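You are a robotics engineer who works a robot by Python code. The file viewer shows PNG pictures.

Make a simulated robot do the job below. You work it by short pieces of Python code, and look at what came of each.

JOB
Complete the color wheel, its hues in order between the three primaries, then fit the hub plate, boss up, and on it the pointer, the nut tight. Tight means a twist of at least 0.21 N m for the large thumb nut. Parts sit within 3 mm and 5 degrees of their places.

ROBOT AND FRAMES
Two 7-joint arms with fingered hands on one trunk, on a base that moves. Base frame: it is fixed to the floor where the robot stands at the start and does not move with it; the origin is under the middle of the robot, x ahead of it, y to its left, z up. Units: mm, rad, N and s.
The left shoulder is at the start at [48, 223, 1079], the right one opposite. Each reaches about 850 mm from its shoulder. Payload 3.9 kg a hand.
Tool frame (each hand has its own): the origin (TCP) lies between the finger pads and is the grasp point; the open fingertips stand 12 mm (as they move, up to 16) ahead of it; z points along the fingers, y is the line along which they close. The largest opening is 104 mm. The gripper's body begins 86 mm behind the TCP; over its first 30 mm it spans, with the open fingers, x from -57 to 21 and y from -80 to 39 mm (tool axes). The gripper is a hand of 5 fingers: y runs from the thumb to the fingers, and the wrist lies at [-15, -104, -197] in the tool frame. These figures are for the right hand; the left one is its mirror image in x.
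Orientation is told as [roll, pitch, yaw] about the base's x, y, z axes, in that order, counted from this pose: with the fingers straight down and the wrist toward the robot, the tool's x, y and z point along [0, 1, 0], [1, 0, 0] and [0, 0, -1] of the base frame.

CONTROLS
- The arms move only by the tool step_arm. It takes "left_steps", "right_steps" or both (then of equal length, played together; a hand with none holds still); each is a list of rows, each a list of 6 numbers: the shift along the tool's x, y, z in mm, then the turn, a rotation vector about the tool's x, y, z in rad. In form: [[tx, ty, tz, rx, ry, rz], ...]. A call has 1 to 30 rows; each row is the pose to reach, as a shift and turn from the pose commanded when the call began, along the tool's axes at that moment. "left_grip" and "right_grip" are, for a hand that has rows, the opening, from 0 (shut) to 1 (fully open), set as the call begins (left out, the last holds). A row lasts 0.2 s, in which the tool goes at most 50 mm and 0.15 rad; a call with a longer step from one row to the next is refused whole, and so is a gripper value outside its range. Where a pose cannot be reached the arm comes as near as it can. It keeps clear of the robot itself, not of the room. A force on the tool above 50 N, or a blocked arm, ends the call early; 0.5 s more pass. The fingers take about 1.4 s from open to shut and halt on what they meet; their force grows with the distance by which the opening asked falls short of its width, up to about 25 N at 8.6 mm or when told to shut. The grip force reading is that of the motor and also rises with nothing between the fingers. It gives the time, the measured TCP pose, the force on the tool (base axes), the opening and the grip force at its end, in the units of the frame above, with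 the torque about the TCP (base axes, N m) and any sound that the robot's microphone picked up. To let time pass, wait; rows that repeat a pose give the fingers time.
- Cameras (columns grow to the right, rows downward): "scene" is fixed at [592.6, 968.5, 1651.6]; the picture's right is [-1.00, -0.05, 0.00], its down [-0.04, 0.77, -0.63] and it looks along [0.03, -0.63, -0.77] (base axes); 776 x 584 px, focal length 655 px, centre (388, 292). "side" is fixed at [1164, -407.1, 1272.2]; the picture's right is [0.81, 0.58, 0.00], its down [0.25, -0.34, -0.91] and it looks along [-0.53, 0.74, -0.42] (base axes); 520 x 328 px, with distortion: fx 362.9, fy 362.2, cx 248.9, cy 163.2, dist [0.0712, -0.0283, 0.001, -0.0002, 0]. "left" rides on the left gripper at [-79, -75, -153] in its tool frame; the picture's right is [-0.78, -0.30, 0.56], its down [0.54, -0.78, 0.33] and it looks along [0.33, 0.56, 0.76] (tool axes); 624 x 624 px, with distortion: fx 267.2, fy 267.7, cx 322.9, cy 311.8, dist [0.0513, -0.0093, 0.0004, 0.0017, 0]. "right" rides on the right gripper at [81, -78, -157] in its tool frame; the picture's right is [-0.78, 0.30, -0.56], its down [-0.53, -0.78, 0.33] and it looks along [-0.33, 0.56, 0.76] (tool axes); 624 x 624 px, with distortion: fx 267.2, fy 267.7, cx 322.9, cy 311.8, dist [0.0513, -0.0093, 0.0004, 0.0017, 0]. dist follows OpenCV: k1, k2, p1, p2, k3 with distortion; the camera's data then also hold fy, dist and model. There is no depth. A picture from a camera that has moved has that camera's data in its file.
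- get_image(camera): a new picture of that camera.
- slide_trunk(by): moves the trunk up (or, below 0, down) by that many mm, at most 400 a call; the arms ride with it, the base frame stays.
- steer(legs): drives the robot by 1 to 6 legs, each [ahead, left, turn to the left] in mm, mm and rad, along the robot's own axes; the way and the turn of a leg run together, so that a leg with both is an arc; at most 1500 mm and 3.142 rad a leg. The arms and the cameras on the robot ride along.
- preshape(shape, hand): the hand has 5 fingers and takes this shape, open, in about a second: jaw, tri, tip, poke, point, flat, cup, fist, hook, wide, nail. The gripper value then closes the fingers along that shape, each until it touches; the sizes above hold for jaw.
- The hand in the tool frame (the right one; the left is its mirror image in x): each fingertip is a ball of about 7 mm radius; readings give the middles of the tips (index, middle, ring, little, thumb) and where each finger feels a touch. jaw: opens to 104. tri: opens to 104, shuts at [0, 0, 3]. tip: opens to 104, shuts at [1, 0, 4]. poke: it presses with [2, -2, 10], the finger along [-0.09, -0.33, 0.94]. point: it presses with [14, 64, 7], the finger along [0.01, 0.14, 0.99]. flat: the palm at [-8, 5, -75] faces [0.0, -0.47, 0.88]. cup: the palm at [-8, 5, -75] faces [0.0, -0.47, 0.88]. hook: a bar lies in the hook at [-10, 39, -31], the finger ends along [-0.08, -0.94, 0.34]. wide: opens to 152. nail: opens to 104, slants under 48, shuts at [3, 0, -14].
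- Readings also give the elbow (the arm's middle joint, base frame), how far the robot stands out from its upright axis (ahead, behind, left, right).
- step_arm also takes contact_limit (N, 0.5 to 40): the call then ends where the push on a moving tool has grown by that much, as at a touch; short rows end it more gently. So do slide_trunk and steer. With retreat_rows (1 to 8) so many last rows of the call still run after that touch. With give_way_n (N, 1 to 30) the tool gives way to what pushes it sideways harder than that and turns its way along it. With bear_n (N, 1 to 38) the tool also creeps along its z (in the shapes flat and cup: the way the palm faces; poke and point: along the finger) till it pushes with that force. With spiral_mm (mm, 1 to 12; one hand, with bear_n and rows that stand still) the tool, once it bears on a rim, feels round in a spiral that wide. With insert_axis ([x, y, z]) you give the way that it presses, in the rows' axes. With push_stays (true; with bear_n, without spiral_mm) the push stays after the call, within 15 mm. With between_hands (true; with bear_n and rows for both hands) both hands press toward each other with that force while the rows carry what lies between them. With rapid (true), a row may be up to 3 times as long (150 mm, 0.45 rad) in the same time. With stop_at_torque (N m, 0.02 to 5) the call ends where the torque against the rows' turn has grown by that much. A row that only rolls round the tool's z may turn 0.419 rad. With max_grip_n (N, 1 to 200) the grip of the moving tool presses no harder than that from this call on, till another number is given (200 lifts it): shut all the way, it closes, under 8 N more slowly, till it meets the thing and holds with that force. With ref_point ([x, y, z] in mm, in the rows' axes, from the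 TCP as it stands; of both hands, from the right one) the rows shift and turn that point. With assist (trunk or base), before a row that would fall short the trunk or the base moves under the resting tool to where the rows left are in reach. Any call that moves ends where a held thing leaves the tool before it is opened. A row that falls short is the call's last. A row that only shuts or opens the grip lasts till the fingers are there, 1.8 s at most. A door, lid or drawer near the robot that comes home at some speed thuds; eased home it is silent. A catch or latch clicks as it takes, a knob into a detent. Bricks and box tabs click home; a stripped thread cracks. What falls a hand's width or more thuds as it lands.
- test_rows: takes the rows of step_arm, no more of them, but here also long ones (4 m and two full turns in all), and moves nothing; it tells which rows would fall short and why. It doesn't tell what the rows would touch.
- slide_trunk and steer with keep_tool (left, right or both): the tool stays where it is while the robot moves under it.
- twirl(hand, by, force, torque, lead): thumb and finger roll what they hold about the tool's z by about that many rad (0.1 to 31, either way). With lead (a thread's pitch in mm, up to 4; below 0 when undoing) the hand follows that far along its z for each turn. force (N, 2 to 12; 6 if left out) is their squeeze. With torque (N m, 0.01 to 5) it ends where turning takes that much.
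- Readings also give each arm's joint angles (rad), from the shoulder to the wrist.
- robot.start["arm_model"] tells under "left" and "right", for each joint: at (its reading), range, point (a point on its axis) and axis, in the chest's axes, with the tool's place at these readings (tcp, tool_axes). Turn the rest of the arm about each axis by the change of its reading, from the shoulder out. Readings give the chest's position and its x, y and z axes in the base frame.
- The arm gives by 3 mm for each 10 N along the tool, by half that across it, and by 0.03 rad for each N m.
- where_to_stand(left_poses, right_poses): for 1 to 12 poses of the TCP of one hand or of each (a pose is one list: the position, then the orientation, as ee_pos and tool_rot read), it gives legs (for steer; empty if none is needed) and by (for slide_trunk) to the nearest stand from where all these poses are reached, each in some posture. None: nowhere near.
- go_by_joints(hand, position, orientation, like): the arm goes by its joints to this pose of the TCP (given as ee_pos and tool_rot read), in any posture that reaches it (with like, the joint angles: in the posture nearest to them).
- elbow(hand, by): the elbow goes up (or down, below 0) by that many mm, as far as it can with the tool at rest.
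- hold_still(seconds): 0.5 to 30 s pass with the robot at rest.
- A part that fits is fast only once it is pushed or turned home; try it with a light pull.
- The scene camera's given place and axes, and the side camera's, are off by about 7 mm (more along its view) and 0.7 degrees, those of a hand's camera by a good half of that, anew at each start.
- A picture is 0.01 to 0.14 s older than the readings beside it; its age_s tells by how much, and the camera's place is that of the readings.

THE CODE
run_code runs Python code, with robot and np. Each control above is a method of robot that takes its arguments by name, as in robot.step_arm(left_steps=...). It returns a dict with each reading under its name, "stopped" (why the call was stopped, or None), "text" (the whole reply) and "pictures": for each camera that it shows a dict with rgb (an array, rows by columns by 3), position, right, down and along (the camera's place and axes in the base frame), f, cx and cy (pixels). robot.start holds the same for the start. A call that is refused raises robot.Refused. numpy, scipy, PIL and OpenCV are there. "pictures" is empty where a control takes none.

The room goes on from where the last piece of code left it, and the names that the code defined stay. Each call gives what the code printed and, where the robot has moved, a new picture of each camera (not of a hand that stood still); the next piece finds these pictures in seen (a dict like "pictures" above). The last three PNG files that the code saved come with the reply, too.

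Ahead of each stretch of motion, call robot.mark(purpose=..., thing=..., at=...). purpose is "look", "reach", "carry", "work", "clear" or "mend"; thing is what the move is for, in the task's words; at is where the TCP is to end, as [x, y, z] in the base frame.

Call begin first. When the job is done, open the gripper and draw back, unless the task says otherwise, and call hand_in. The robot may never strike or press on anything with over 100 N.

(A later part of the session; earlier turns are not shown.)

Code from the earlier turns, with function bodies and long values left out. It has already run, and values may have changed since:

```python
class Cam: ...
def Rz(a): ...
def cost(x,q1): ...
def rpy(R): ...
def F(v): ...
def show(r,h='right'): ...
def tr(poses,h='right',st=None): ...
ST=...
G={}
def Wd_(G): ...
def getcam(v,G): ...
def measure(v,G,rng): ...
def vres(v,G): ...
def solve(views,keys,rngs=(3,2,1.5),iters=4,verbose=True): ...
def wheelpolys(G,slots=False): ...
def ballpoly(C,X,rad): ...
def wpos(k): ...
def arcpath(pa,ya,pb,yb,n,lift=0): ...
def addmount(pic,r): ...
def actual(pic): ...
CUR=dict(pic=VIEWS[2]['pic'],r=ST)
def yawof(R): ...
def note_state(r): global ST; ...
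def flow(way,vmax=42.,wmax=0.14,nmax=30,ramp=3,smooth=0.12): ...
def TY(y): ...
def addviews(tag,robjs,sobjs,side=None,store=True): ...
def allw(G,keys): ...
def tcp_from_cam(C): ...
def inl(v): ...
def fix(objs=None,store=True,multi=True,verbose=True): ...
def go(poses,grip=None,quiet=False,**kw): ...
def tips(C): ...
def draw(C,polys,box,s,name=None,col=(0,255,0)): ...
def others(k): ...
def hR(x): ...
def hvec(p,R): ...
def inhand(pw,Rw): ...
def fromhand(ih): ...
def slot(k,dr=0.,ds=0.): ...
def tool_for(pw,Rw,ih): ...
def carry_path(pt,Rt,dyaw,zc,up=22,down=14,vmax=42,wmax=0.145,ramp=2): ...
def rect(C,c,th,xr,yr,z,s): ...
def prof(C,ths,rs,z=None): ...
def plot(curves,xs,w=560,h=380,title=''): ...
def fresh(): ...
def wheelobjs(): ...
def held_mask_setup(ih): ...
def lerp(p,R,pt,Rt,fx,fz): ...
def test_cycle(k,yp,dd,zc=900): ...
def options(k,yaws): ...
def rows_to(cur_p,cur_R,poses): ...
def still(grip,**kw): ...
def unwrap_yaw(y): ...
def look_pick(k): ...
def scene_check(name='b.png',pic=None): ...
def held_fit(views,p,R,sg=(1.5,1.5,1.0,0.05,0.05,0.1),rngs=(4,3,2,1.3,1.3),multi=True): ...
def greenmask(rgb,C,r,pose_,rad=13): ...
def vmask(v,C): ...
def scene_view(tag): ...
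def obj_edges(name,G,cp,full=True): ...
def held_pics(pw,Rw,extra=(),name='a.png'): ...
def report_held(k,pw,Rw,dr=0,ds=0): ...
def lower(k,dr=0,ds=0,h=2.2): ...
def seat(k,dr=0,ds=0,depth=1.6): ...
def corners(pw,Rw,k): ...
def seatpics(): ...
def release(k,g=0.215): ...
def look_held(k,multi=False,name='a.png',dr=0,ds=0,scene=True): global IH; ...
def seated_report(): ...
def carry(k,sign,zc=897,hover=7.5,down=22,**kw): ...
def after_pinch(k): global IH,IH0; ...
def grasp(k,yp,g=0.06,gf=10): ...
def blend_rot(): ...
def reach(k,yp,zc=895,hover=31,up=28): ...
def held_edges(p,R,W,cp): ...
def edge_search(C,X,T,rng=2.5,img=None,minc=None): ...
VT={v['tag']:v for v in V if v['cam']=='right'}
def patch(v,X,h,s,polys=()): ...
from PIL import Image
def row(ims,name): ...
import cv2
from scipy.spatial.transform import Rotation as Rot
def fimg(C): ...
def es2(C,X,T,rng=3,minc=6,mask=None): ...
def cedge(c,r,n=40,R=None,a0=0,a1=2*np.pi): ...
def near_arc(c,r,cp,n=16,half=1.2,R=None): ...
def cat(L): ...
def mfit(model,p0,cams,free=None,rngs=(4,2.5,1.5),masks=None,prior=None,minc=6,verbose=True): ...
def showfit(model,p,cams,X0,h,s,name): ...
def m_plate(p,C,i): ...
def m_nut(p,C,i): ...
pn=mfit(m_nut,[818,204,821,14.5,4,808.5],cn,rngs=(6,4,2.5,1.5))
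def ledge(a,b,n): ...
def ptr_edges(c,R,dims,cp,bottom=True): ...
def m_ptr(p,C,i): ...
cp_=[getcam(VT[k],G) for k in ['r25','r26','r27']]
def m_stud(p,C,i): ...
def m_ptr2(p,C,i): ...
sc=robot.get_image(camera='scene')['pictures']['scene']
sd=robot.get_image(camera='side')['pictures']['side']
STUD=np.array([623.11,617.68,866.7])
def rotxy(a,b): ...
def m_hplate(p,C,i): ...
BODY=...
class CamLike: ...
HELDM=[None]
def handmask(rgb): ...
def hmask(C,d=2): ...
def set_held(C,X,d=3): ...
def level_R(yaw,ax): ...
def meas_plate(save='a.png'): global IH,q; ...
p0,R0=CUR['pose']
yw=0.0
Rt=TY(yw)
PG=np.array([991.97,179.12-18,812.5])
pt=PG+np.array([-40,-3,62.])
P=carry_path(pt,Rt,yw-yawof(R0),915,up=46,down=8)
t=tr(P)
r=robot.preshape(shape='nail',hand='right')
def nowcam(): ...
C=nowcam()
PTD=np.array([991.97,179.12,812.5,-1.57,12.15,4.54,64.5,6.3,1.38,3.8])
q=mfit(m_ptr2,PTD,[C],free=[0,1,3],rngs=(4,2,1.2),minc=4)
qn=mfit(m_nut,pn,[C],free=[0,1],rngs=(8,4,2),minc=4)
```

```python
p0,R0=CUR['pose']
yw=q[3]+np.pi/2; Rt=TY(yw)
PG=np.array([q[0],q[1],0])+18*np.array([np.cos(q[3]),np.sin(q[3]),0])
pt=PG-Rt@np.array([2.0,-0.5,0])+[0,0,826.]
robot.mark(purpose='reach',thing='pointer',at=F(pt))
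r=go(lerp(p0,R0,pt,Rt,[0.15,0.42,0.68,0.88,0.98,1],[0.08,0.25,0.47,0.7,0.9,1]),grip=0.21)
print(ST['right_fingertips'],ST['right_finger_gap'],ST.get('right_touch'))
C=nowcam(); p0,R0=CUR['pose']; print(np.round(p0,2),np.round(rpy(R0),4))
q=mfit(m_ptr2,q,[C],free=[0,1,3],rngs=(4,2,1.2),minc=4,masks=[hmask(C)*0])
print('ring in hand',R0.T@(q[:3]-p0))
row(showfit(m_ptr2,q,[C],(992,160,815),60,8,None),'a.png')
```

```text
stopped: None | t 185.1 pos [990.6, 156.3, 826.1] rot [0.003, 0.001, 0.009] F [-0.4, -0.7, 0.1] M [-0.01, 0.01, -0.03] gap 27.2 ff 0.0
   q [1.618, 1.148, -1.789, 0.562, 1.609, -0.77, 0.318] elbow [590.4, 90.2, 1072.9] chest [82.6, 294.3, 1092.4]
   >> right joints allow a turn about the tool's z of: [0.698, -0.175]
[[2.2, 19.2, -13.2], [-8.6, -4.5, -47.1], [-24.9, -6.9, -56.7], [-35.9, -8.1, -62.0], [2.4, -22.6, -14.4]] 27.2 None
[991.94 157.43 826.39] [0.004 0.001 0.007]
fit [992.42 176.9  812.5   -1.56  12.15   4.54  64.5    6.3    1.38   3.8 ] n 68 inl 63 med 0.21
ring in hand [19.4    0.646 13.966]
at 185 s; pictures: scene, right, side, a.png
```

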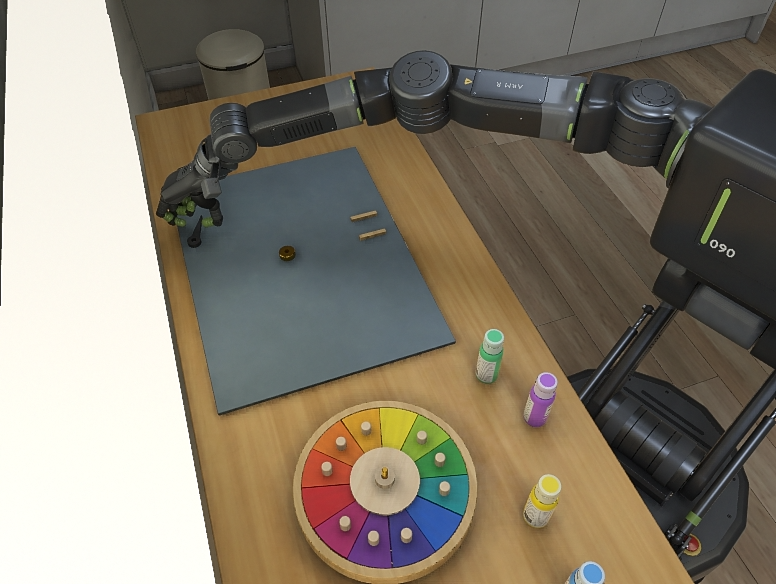

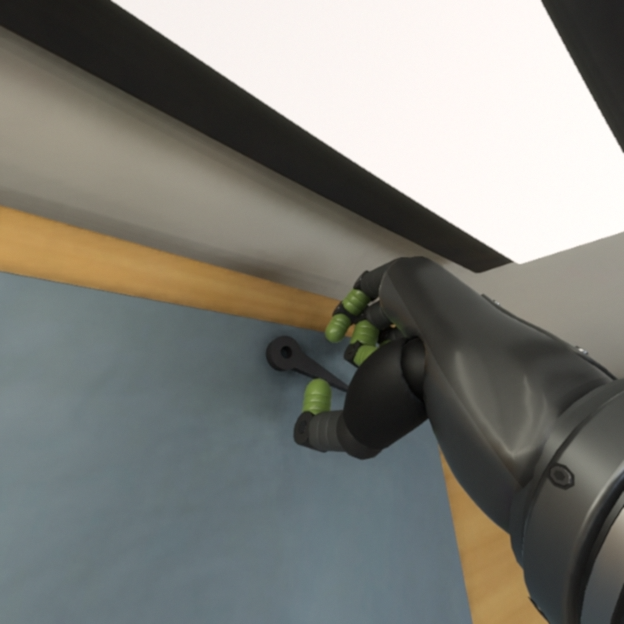

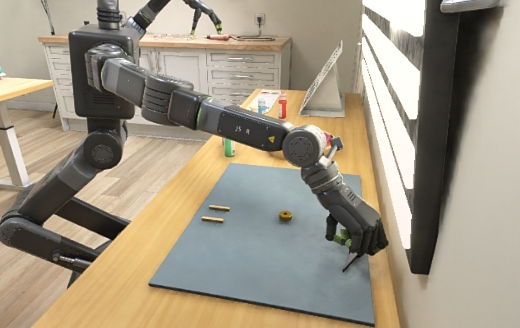

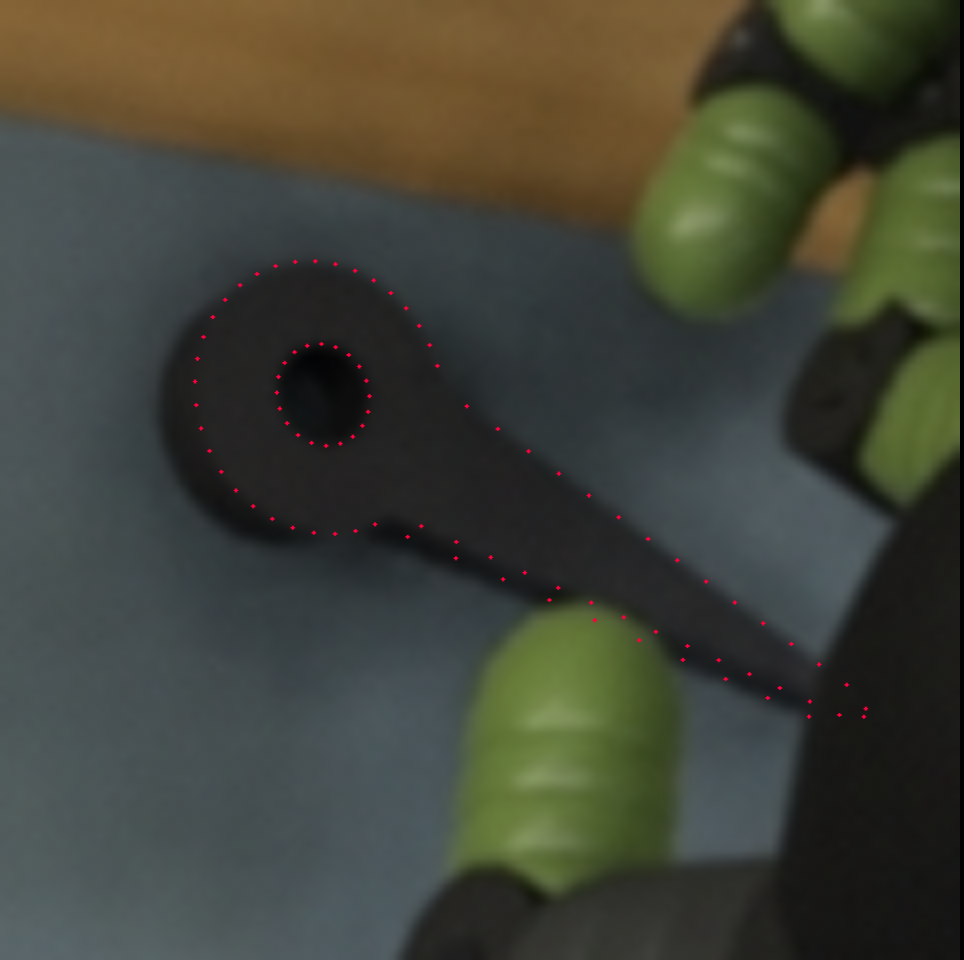

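```python
p0,R0=CUR['pose']
yw=q[3]+np.pi/2; Rt=TY(yw)
PG=np.array([q[0],q[1],0])+18*np.array([np.cos(q[3]),np.sin(q[3]),0])
pt=PG-Rt@np.array([2.4,-1.5,0])+[0,0,810.5]
print(tr([(pt,Rt),(pt-[0,0,10],Rt)]))
robot.mark(purpose='reach',thing='pointer',at=F(pt-[0,0,5]))
P=lerp(p0,R0,pt,Rt,[0.7,1,1,1,1,1],[0.4,0.8,1,1,1,1])
r=go(P,bear_n=3)
print(ST['right_fingertips'],ST['right_finger_gap'],ST.get('right_touch'))
C=nowcam(); p0,R0=CUR['pose']; print(np.round(p0,2),np.round(rpy(R0),4))
q=mfit(m_ptr2,q,[C],free=[0,1,3],rngs=(4,2,1.2),minc=4)
print('ring in hand',R0.T@(q[:3]-p0))
row(showfit(m_ptr2,q,[C],(992,160,815),60,8,None),'a.png')
```

```text
every row is in reach
stopped: None | t 186.9 pos [994.4, 155.0, 802.8] rot [-0.004, -0.001, 0.008] F [1.1, -0.2, 0.4] M [0.0, 0.03, 0.04] gap 22.2 ff 0.2
   q [1.536, 1.101, -1.756, 0.475, 1.662, -0.731, 0.265] elbow [593.1, 105.0, 1060.8] chest [82.6, 294.3, 1092.4]
   >> left_mean force: [0.19, -0.02, 0.14]
   >> right_mean force: [0.03, 0.32, 0.05]
   >> right joints allow a turn about the tool's z of: [0.524, -0.175]
[[3.3, 18.9, -13.7], [-8.6, -4.5, -47.1], [-25.4, -6.4, -54.5], [-35.9, -8.1, -62.0], [1.8, -17.9, -14.4]] 22.2 None
[994.98 155.99 804.15] [-0.006  0.001  0.006]
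fit [993.59 176.62 812.5   -1.58  12.15   4.54  64.5    6.3    1.38   3.8 ] n 54 inl 50 med 0.18
ring in hand [20.577 -1.266 -8.479]
at 187 s; pictures: scene, right, side, a.png
```

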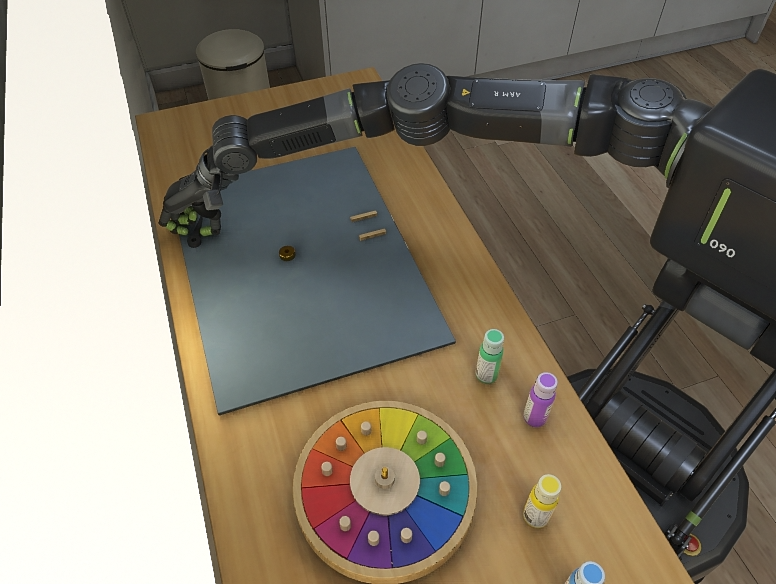

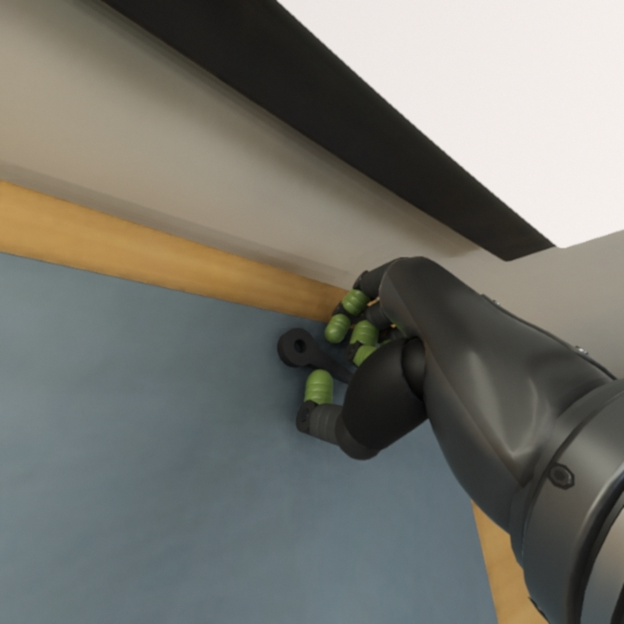

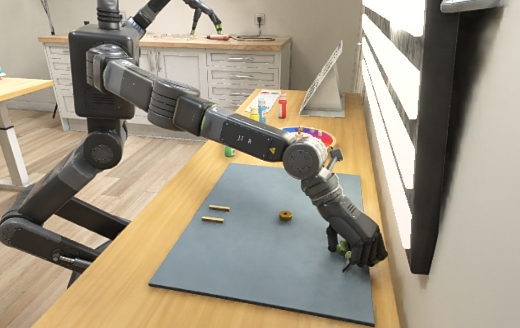

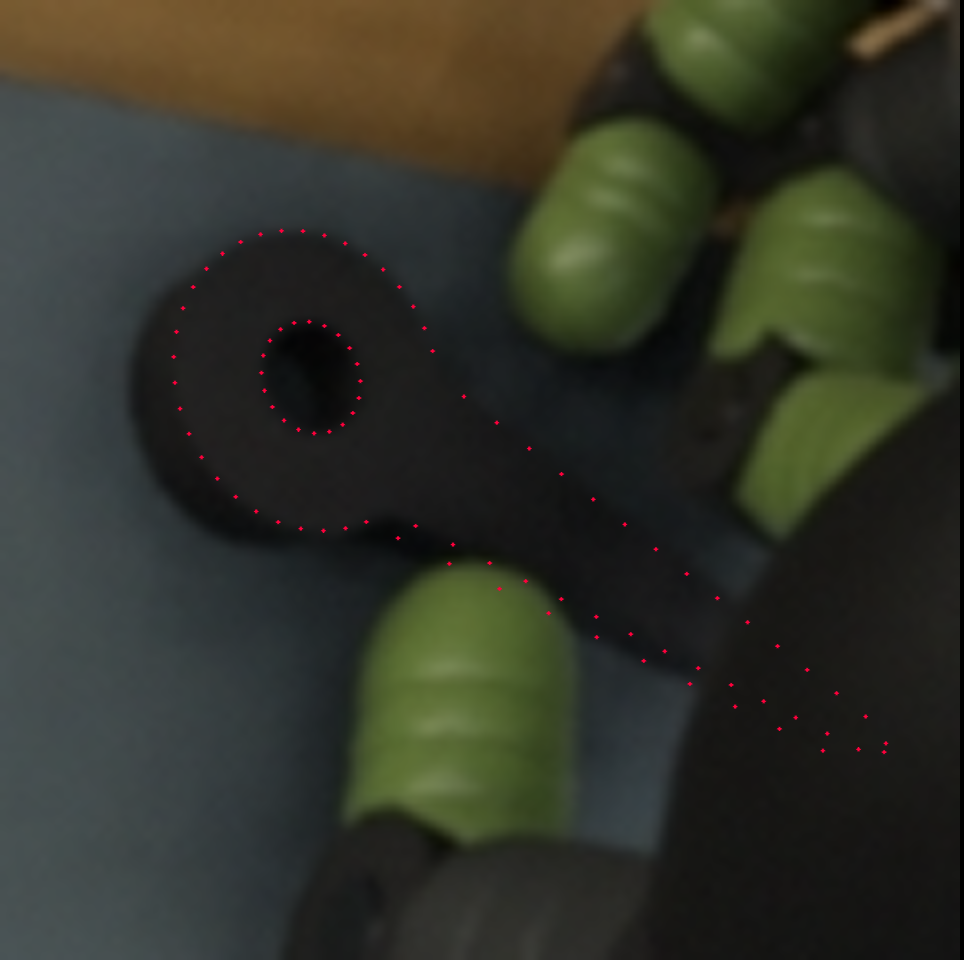

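```python
robot.mark(purpose='reach',thing='pointer',at=F(p0-[1,0,3]))
r=robot.step_arm(right_steps=[[0,-1.2,1.5,0,0,0]]*4,bear_n=3); note_state(r); show(r)
print(ST['right_fingertips'],ST['right_finger_gap'],ST.get('right_touch'))
fz=ST.get('right_mean force',ST['right_force'])[2]
tch=ST.get('right_touch')
if ST['right_force'][2]>1.5 or fz>1.5:
    r=still(0.0,max_grip_n=5,bear_n=3); show(r)
    print(ST['right_fingertips'],ST['right_finger_gap'],ST.get('right_touch'))
C=nowcam(); p0,R0=CUR['pose']; print(np.round(p0,2),np.round(rpy(R0),4))
q=mfit(m_ptr2,q,[C],free=[0,1,3],rngs=(4,2,1.2),minc=4)
print('ring in hand',R0.T@(q[:3]-p0))
row(showfit(m_ptr2,q,[C],(992,160,815),60,8,None),'a.png')
```

```text
stopped: None | t 188.2 pos [993.2, 156.1, 800.9] rot [-0.002, -0.002, 0.008] F [0.3, 0.2, 4.6] M [0.03, -0.07, 0.01] gap 22.0 ff 0.1
   q [1.529, 1.105, -1.756, 0.487, 1.656, -0.723, 0.278] elbow [592.6, 104.5, 1058.7] chest [82.1, 294.4, 1092.4]
   >> left_mean force: [-0.07, -0.03, 0.06]
   >> right_mean force: [0.94, -0.25, 2.87]
   >> right_touch: [[5.7, 12.3, -7.0], -, -, -, -]
   >> right joints allow a turn about the tool's z of: [0.524, -0.175]
[[2.4, 18.0, -14.3], [-8.6, -4.5, -47.1], [-25.4, -6.4, -54.5], [-35.9, -8.1, -62.0], [2.5, -19.5, -14.3]] 22.0 [[5.7, 12.3, -7.0], None, None, None, None]
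stopped: None | t 189.3 pos [992.2, 155.6, 799.8] rot [-0.004, -0.002, 0.008] F [0.7, 0.2, 2.0] M [0.02, -0.02, 0.03] gap 10.1 ff 5.2
   q [1.529, 1.105, -1.756, 0.487, 1.656, -0.723, 0.279] elbow [594.7, 104.6, 1057.2] chest [82.3, 294.3, 1092.4]
   >> right_touch: [[4.7, 9.9, -11.4], -, -, -, [4.4, -6.7, -16.6]]
   >> right joints allow a turn about the tool's z of: [0.524, -0.175]
[[4.4, 9.7, -14.6], [-8.5, -3.6, -50.7], [-25.4, -7.8, -57.2], [-35.8, -7.6, -64.4], [2.6, -12.2, -15.1]] 10.1 [[4.7, 9.9, -11.4], None, None, None, [4.4, -6.7, -16.6]]
[991.91 157.53 800.44] [-0.005 -0.001  0.008]
fit [991.72 177.93 812.5   -1.54  12.15   4.54  64.5    6.3    1.38   3.8 ] n 52 inl 48 med 0.22
ring in hand [ 20.342  -0.012 -12.155]
at 189 s; pictures: scene, right, side, a.png
```

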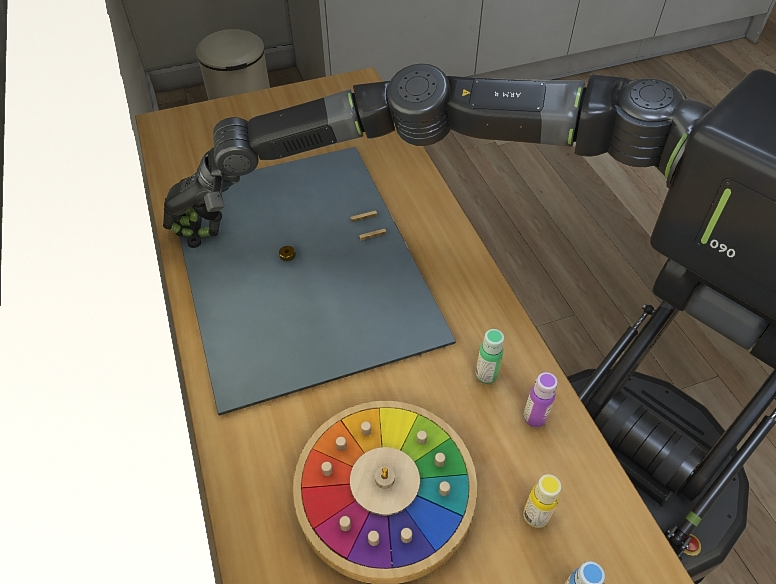

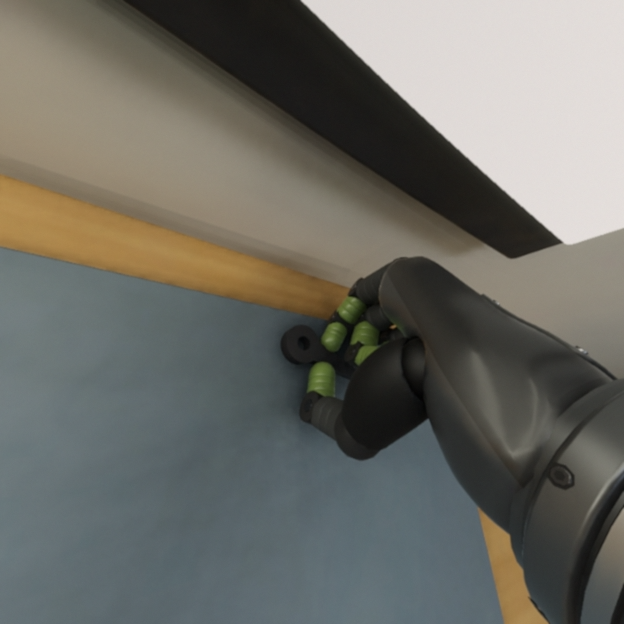

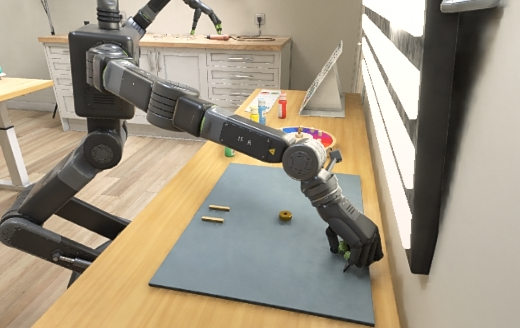

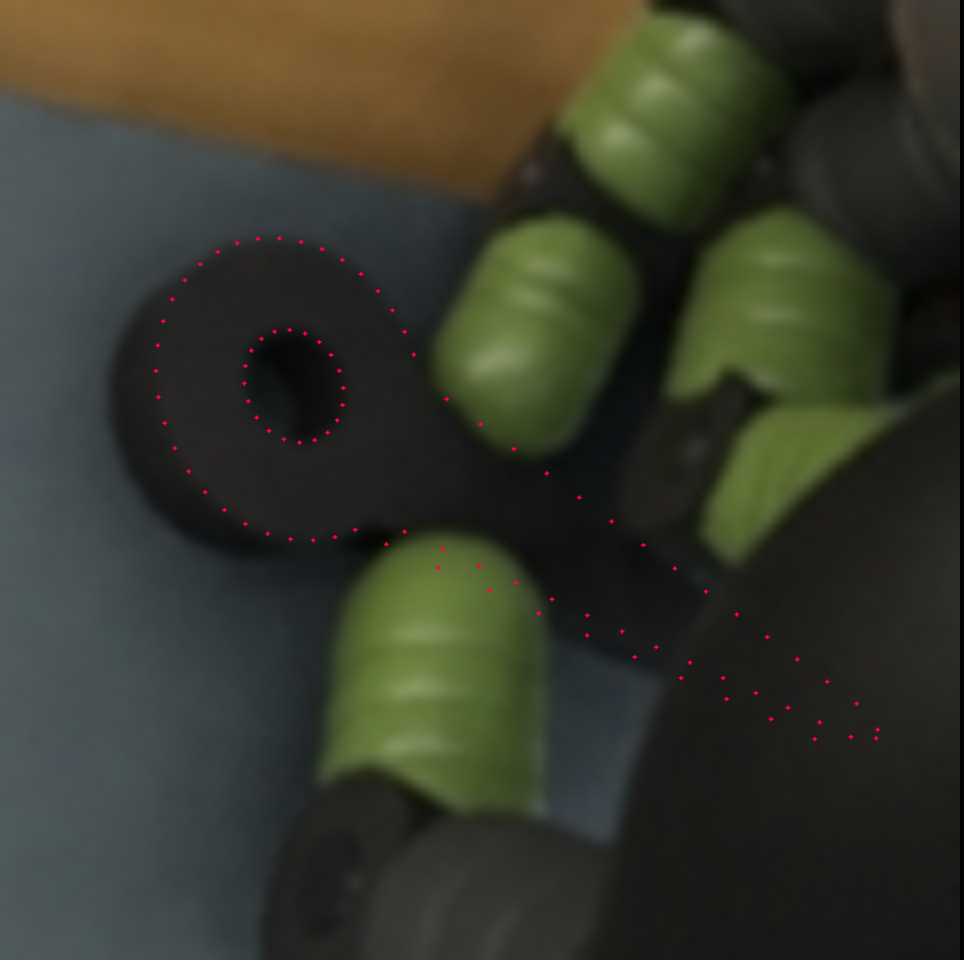

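```python
p0,R0=CUR['pose']
IHP=(R0.T@(q[:3]-p0),R0.T@Rz(q[3]))
robot.mark(purpose='carry',thing='pointer',at=F(p0+[0,0,24]))
r=go([(p0+[0,0,z],R0) for z in (8,16,24)])
print(ST['right_fingertips'],ST['right_finger_gap'],ST.get('right_touch'))
C=nowcam(); p0,R0=CUR['pose']; print(np.round(p0,2),np.round(rpy(R0),4))
def ptr_full(c,R,cp):
    X,T=ptr_edges(c,R,PTD[4:10],cp)
    d=R.T@(cp-c); a=np.arctan2(d[1],d[0])
    X2,T2=cedge(c-R[:,2]*PTD[9],PTD[4],14,R,a-1.2,a+1.2)
    loc=(X2-c)@R; k=~((loc[:,0]>0)&(abs(loc[:,1])<7.5))
    return np.vstack([X,X2]),np.vstack([T,T2])
def Rp(p): return Rz(p[3])@Rot.from_euler('xy',[p[4],p[5]]).as_matrix()
def m_hptr(p,C,i): return ptr_full(np.array(p[:3]),Rp(p),C.pos)
def par_from(c,R):
    e=Rot.from_matrix(R).as_euler('xyz'); return np.r_[c,e[2],e[0],e[1]]
q0=par_from(p0+R0@IHP[0],R0@IHP[1])
row(showfit(m_hptr,q0,[C],q0[:3]+[0,-15,0],60,8,None),'a.png')
```

```text
stopped: None | t 190.3 pos [992.7, 155.0, 822.3] rot [-0.004, -0.001, 0.01] F [0.1, 0.9, 0.3] M [-0.01, -0.02, 0.0] gap 7.4 ff 3.1
   q [1.595, 1.134, -1.759, 0.538, 1.599, -0.77, 0.304] elbow [593.1, 95.2, 1069.6] chest [82.5, 294.3, 1092.4]
   >> right_touch: [[4.1, 5.0, -13.7], -, -, -, [3.6, -7.3, -14.9]]
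   >> right joints allow a turn about the tool's z of: [0.698, -0.175]
[[2.7, 9.4, -13.1], [-9.2, -3.7, -53.9], [-24.7, -5.8, -61.9], [-35.8, -7.3, -67.2], [1.1, -12.4, -14.8]] 7.4 [[4.1, 5.0, -13.7], None, None, None, [3.6, -7.3, -14.9]]
[993.41 157.34 823.04] [-0.006  0.001  0.008]
at 190 s; pictures: scene, right, side, a.png
```

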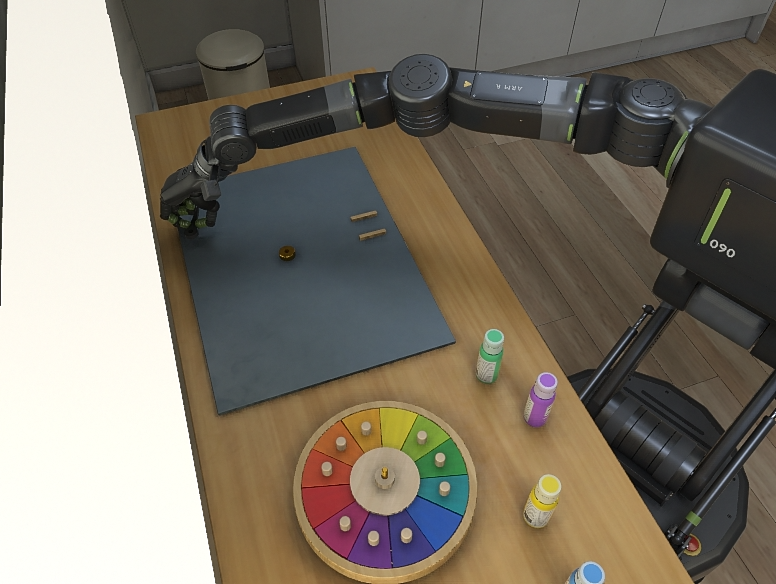

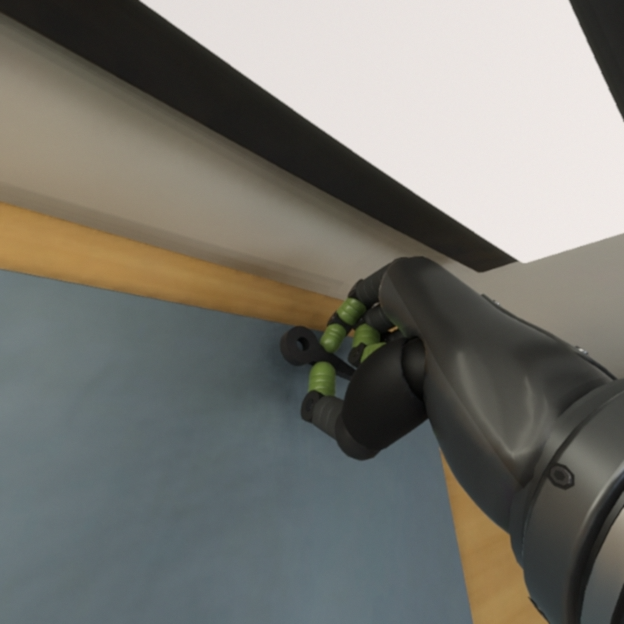

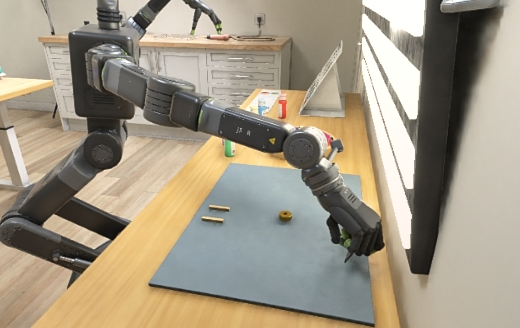

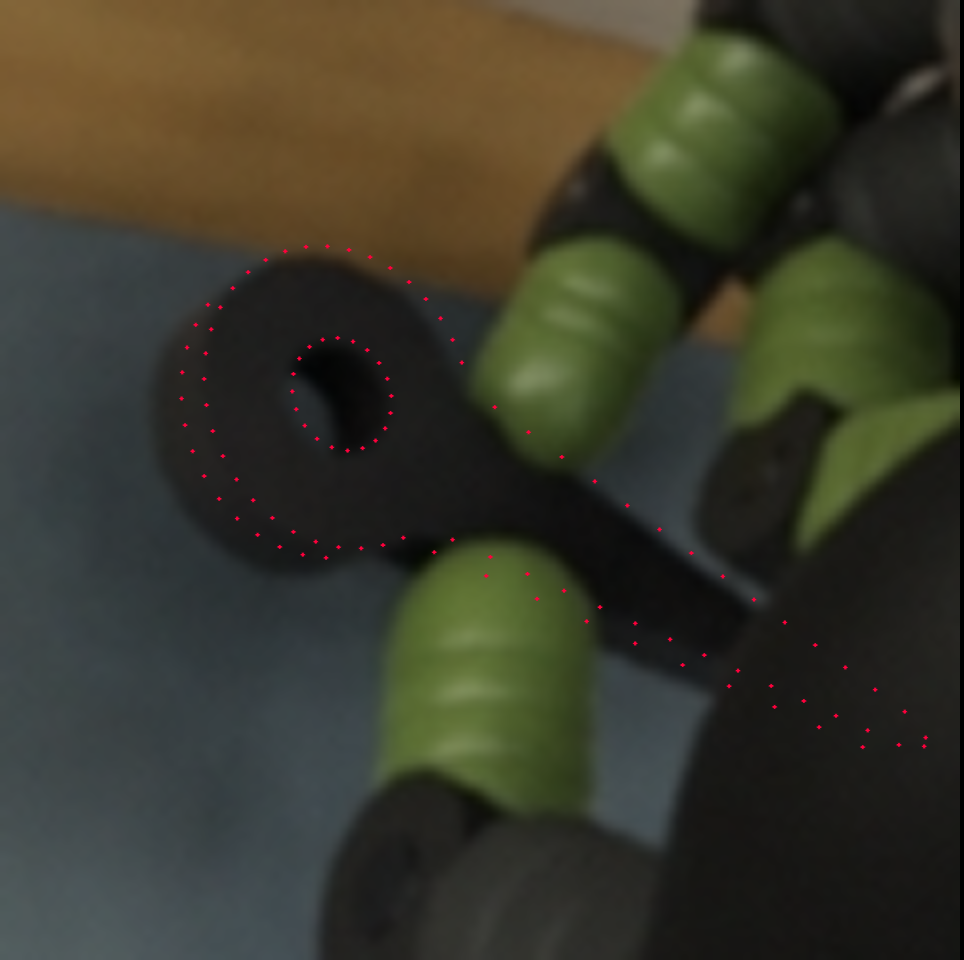

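```python
def enh(C,X0,h,s,gain=3.0):
    u=C.proj(np.array([X0],float))[0]; H,W=C.rgb.shape[:2]
    x0=int(np.clip(u[0]-h,0,W-2*h)); y0=int(np.clip(u[1]-h,0,H-2*h))
    im=cv2.resize(np.ascontiguousarray(C.rgb[y0:y0+2*h,x0:x0+2*h]),None,fx=s,fy=s,interpolation=cv2.INTER_CUBIC)
    return np.clip(im.astype(float)*gain,0,255).astype(np.uint8)
Cheld=C
row([enh(C,q0[:3]+[0,-8,0],45,10),enh(getcam(VT['r19'],G),[992,165,812],30,15,2),],'a.png')
Cs=Cam(seen['scene'],G['cam_scene']); Cd=Cam(seen['side'],G['cam_side'])
Cs0=Cam(sc,G['cam_scene']); Cd0=Cam(sd,G['cam_side'])
row([enh(Cs0,[992,160,812],25,16,2.5),enh(Cd0,[992,160,812],25,16,1.5)],'b.png')
row([enh(Cs,[992,160,832],25,16,2.5),enh(Cd,[992,160,832],25,16,1.5)],'c.png')
```

```text
at 190 s; pictures: a.png, b.png, c.png
```

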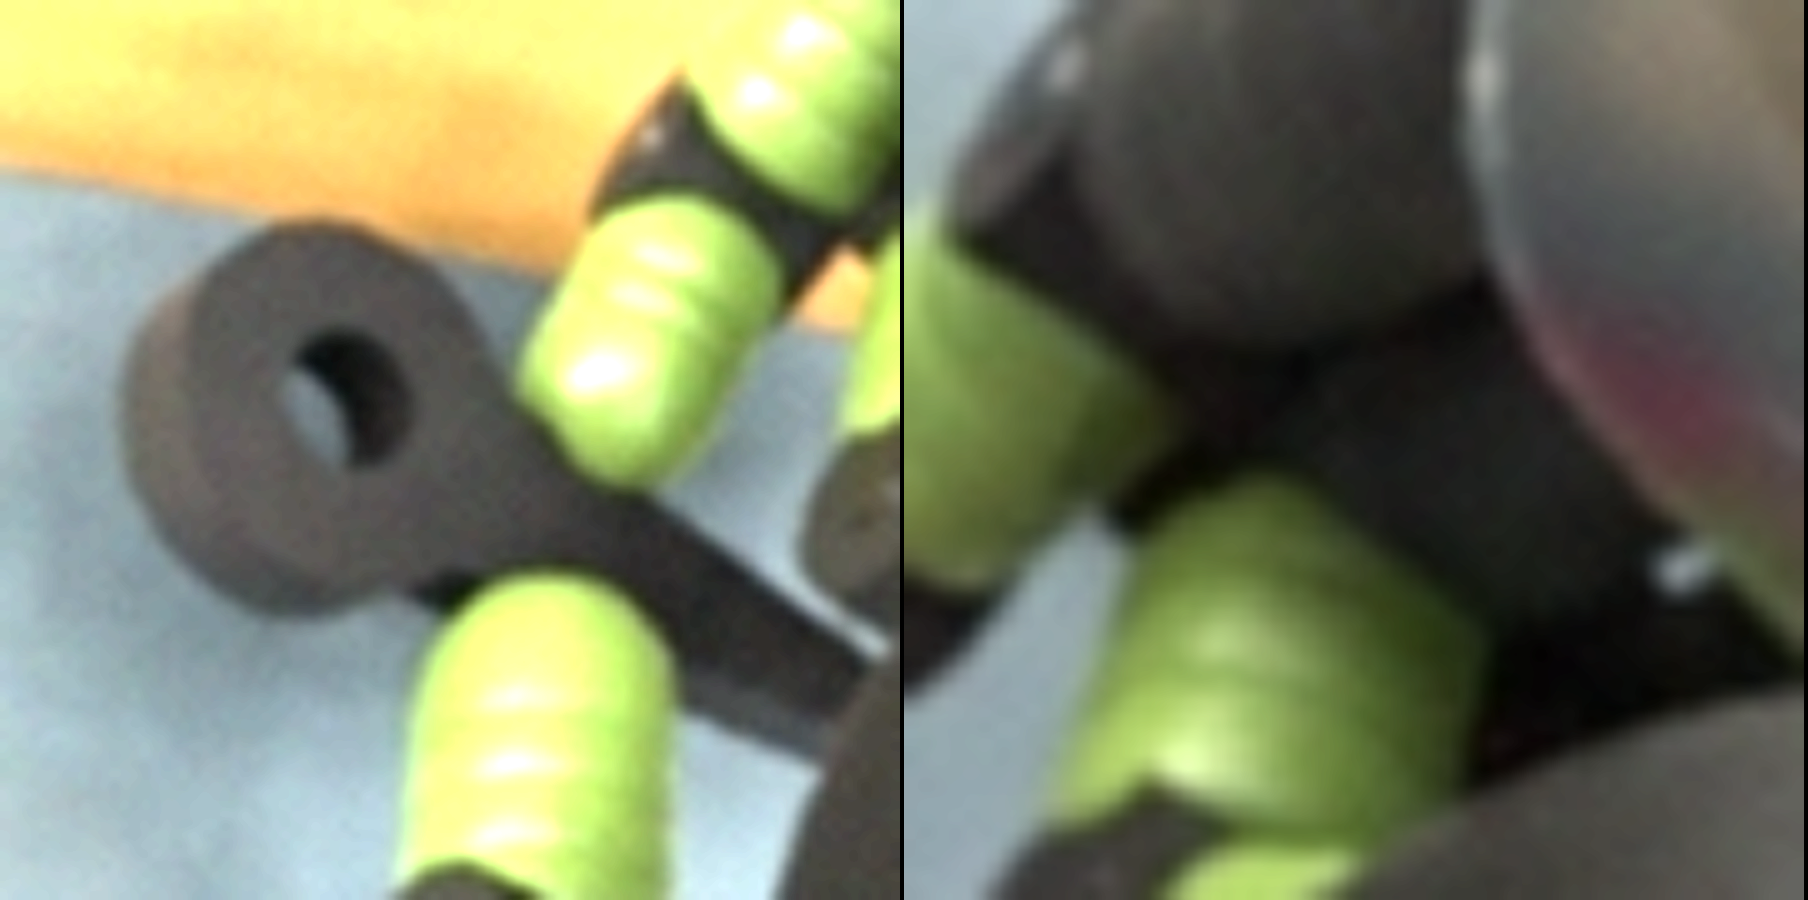

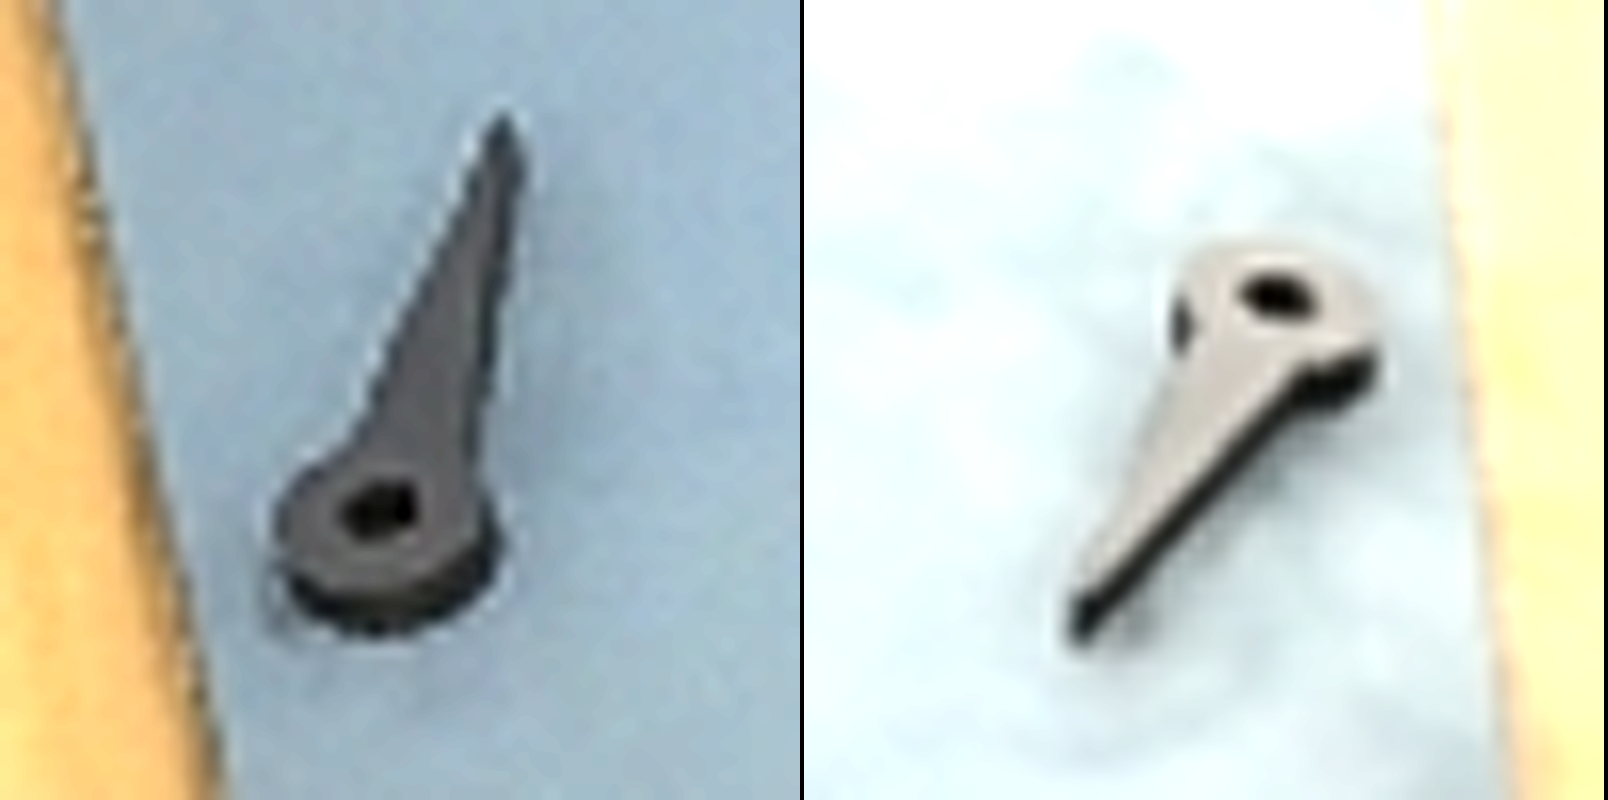

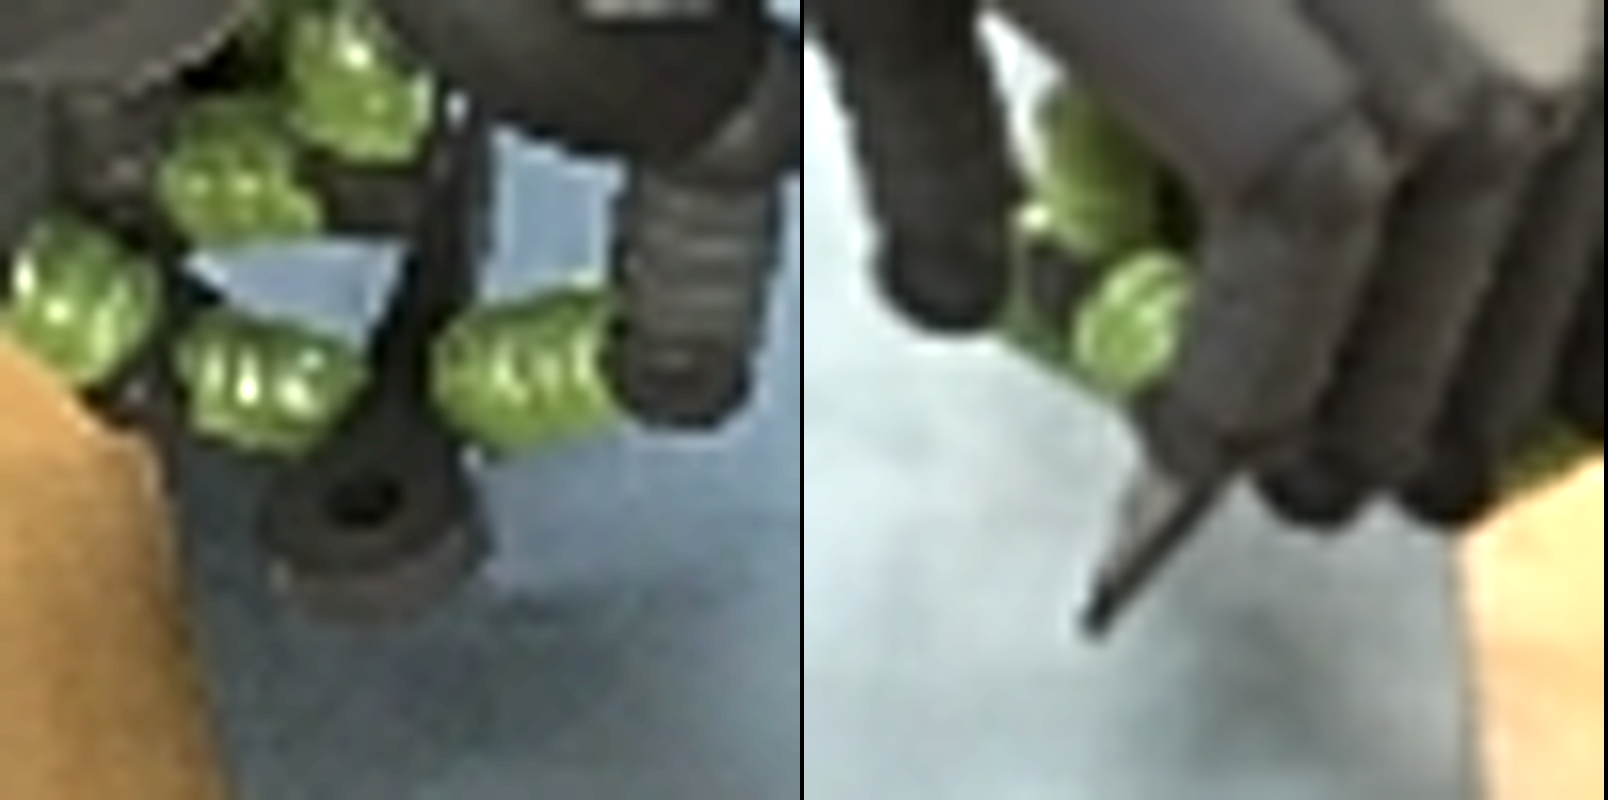

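```python
def ptr_model(c,R,D,cp):
    Rr,rh,L,w0,w1,th=D
    x0=np.sqrt(Rr**2-w0**2); a=np.arctan2(w0,x0)
    d=R.T@(cp-c); az=np.arctan2(d[1],d[0]); sg=np.sign(d[1])
    E=[cedge((0,0,0),Rr,44,None,a+0.1,2*np.pi-a-0.1),cedge((0,0,0),rh,24),
       ledge((x0+1,w0,0),(L-1,w1,0),20),ledge((x0+1,-w0,0),(L-1,-w1,0),20),
       ledge((x0+2,sg*w0*0.99,-th),(L-1,sg*w1,-th),20),ledge((L,-w1*0.5,0),(L,w1*0.5,0),2)]
    # near bottom arc of the ring (left out where the tail joins), far bottom arc of the hole
    b=np.linspace(az-1.35,az+1.35,20); b=np.where(np.cos(b)>np.cos(a+0.15),az+0.01*np.arange(20),b)
    E.append((np.c_[Rr*np.cos(b),Rr*np.sin(b),0*b-th],np.c_[-np.sin(b),np.cos(b),0*b]))
    E.append(cedge((0,0,-th),rh,8,None,az+np.pi-0.75,az+np.pi+0.75))
    X,T=cat(E); return X@R.T+c,T@R.T
def m_ptr3(p,C,i): return ptr_model(np.array(p[:3]),Rz(p[3]),p[4:10],C.pos)
p3=mfit(m_ptr3,[990.7,178.5,816.7,-1.57,11.9,4.45,63,6.2,1.3,8],cp_,free=[0,1,3,4,5,6,7,8],rngs=(1.5,1.2,1),minc=3)
PD=np.array(p3[4:10])
ims=showfit(m_ptr3,p3,cp_[1:2],(992,155,812),90,5,None)
def m_hptr(p,C,i): return ptr_model(np.array(p[:3]),Rp(p),PD,C.pos)
def gmask(C,d=1):
    hsv=cv2.cvtColor(np.ascontiguousarray(C.rgb),cv2.COLOR_RGB2HSV)
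    m=np.zeros(C.rgb.shape[:2],np.uint8); cv2.fillPoly(m,[BODY],1)
    zone=np.zeros_like(m); zone[285:410,300:390]=1
    g=((hsv[...,0]>=33)&(hsv[...,0]<=50)&(hsv[...,1]>80)).astype(np.uint8)&zone
    g=cv2.morphologyEx(g,cv2.MORPH_OPEN,np.ones((3,3),np.uint8))
    return cv2.dilate(m|g,np.ones((2*d+1,2*d+1),np.uint8))
C=Cheld; p0,R0=CUR['pose']
ray=q0[:3]-C.pos; c0=C.pos+ray*(1-0.022)+R0@np.array([0.5,-0.5,0])
q=mfit(m_hptr,np.r_[c0,q0[3],0,0],[C],rngs=(2.5,1.5,1.2,1),minc=1.8,masks=[gmask(C)],prior=[3,3,3,0.1,0.15,0.15])
print('tilt',np.degrees(q[4:6]),'in hand',R0.T@(q[:3]-p0))
class Bright:
    def __init__(s,C,g): s.C=C; s.rgb=np.clip(C.rgb.astype(float)*g,0,255).astype(np.uint8); s.pos=C.pos; s.R=C.R
    def proj(s,X): return s.C.proj(X)
row(ims+showfit(m_hptr,q,[Bright(C,2.8)],q[:3]+[0,-10,0],45,10,None),'a.png')
row(showfit(m_hptr,q,[Bright(Cs,2.5),Bright(Cd,1.4)],q[:3]+[0,-20,0],25,16,None),'b.png')
```

```text
fit [990.67 178.53 816.7   -1.56  11.88   4.47  63.16   6.37   1.87   8.  ] n 317 inl 266 med 0.2
fit [991.77 178.65 836.46  -1.51  -0.05  -0.01] n 104 inl 99 med 0.11
tilt [-2.753 -0.751] in hand [ 21.244  -1.464 -13.545]
at 190 s; pictures: a.png, b.png
```

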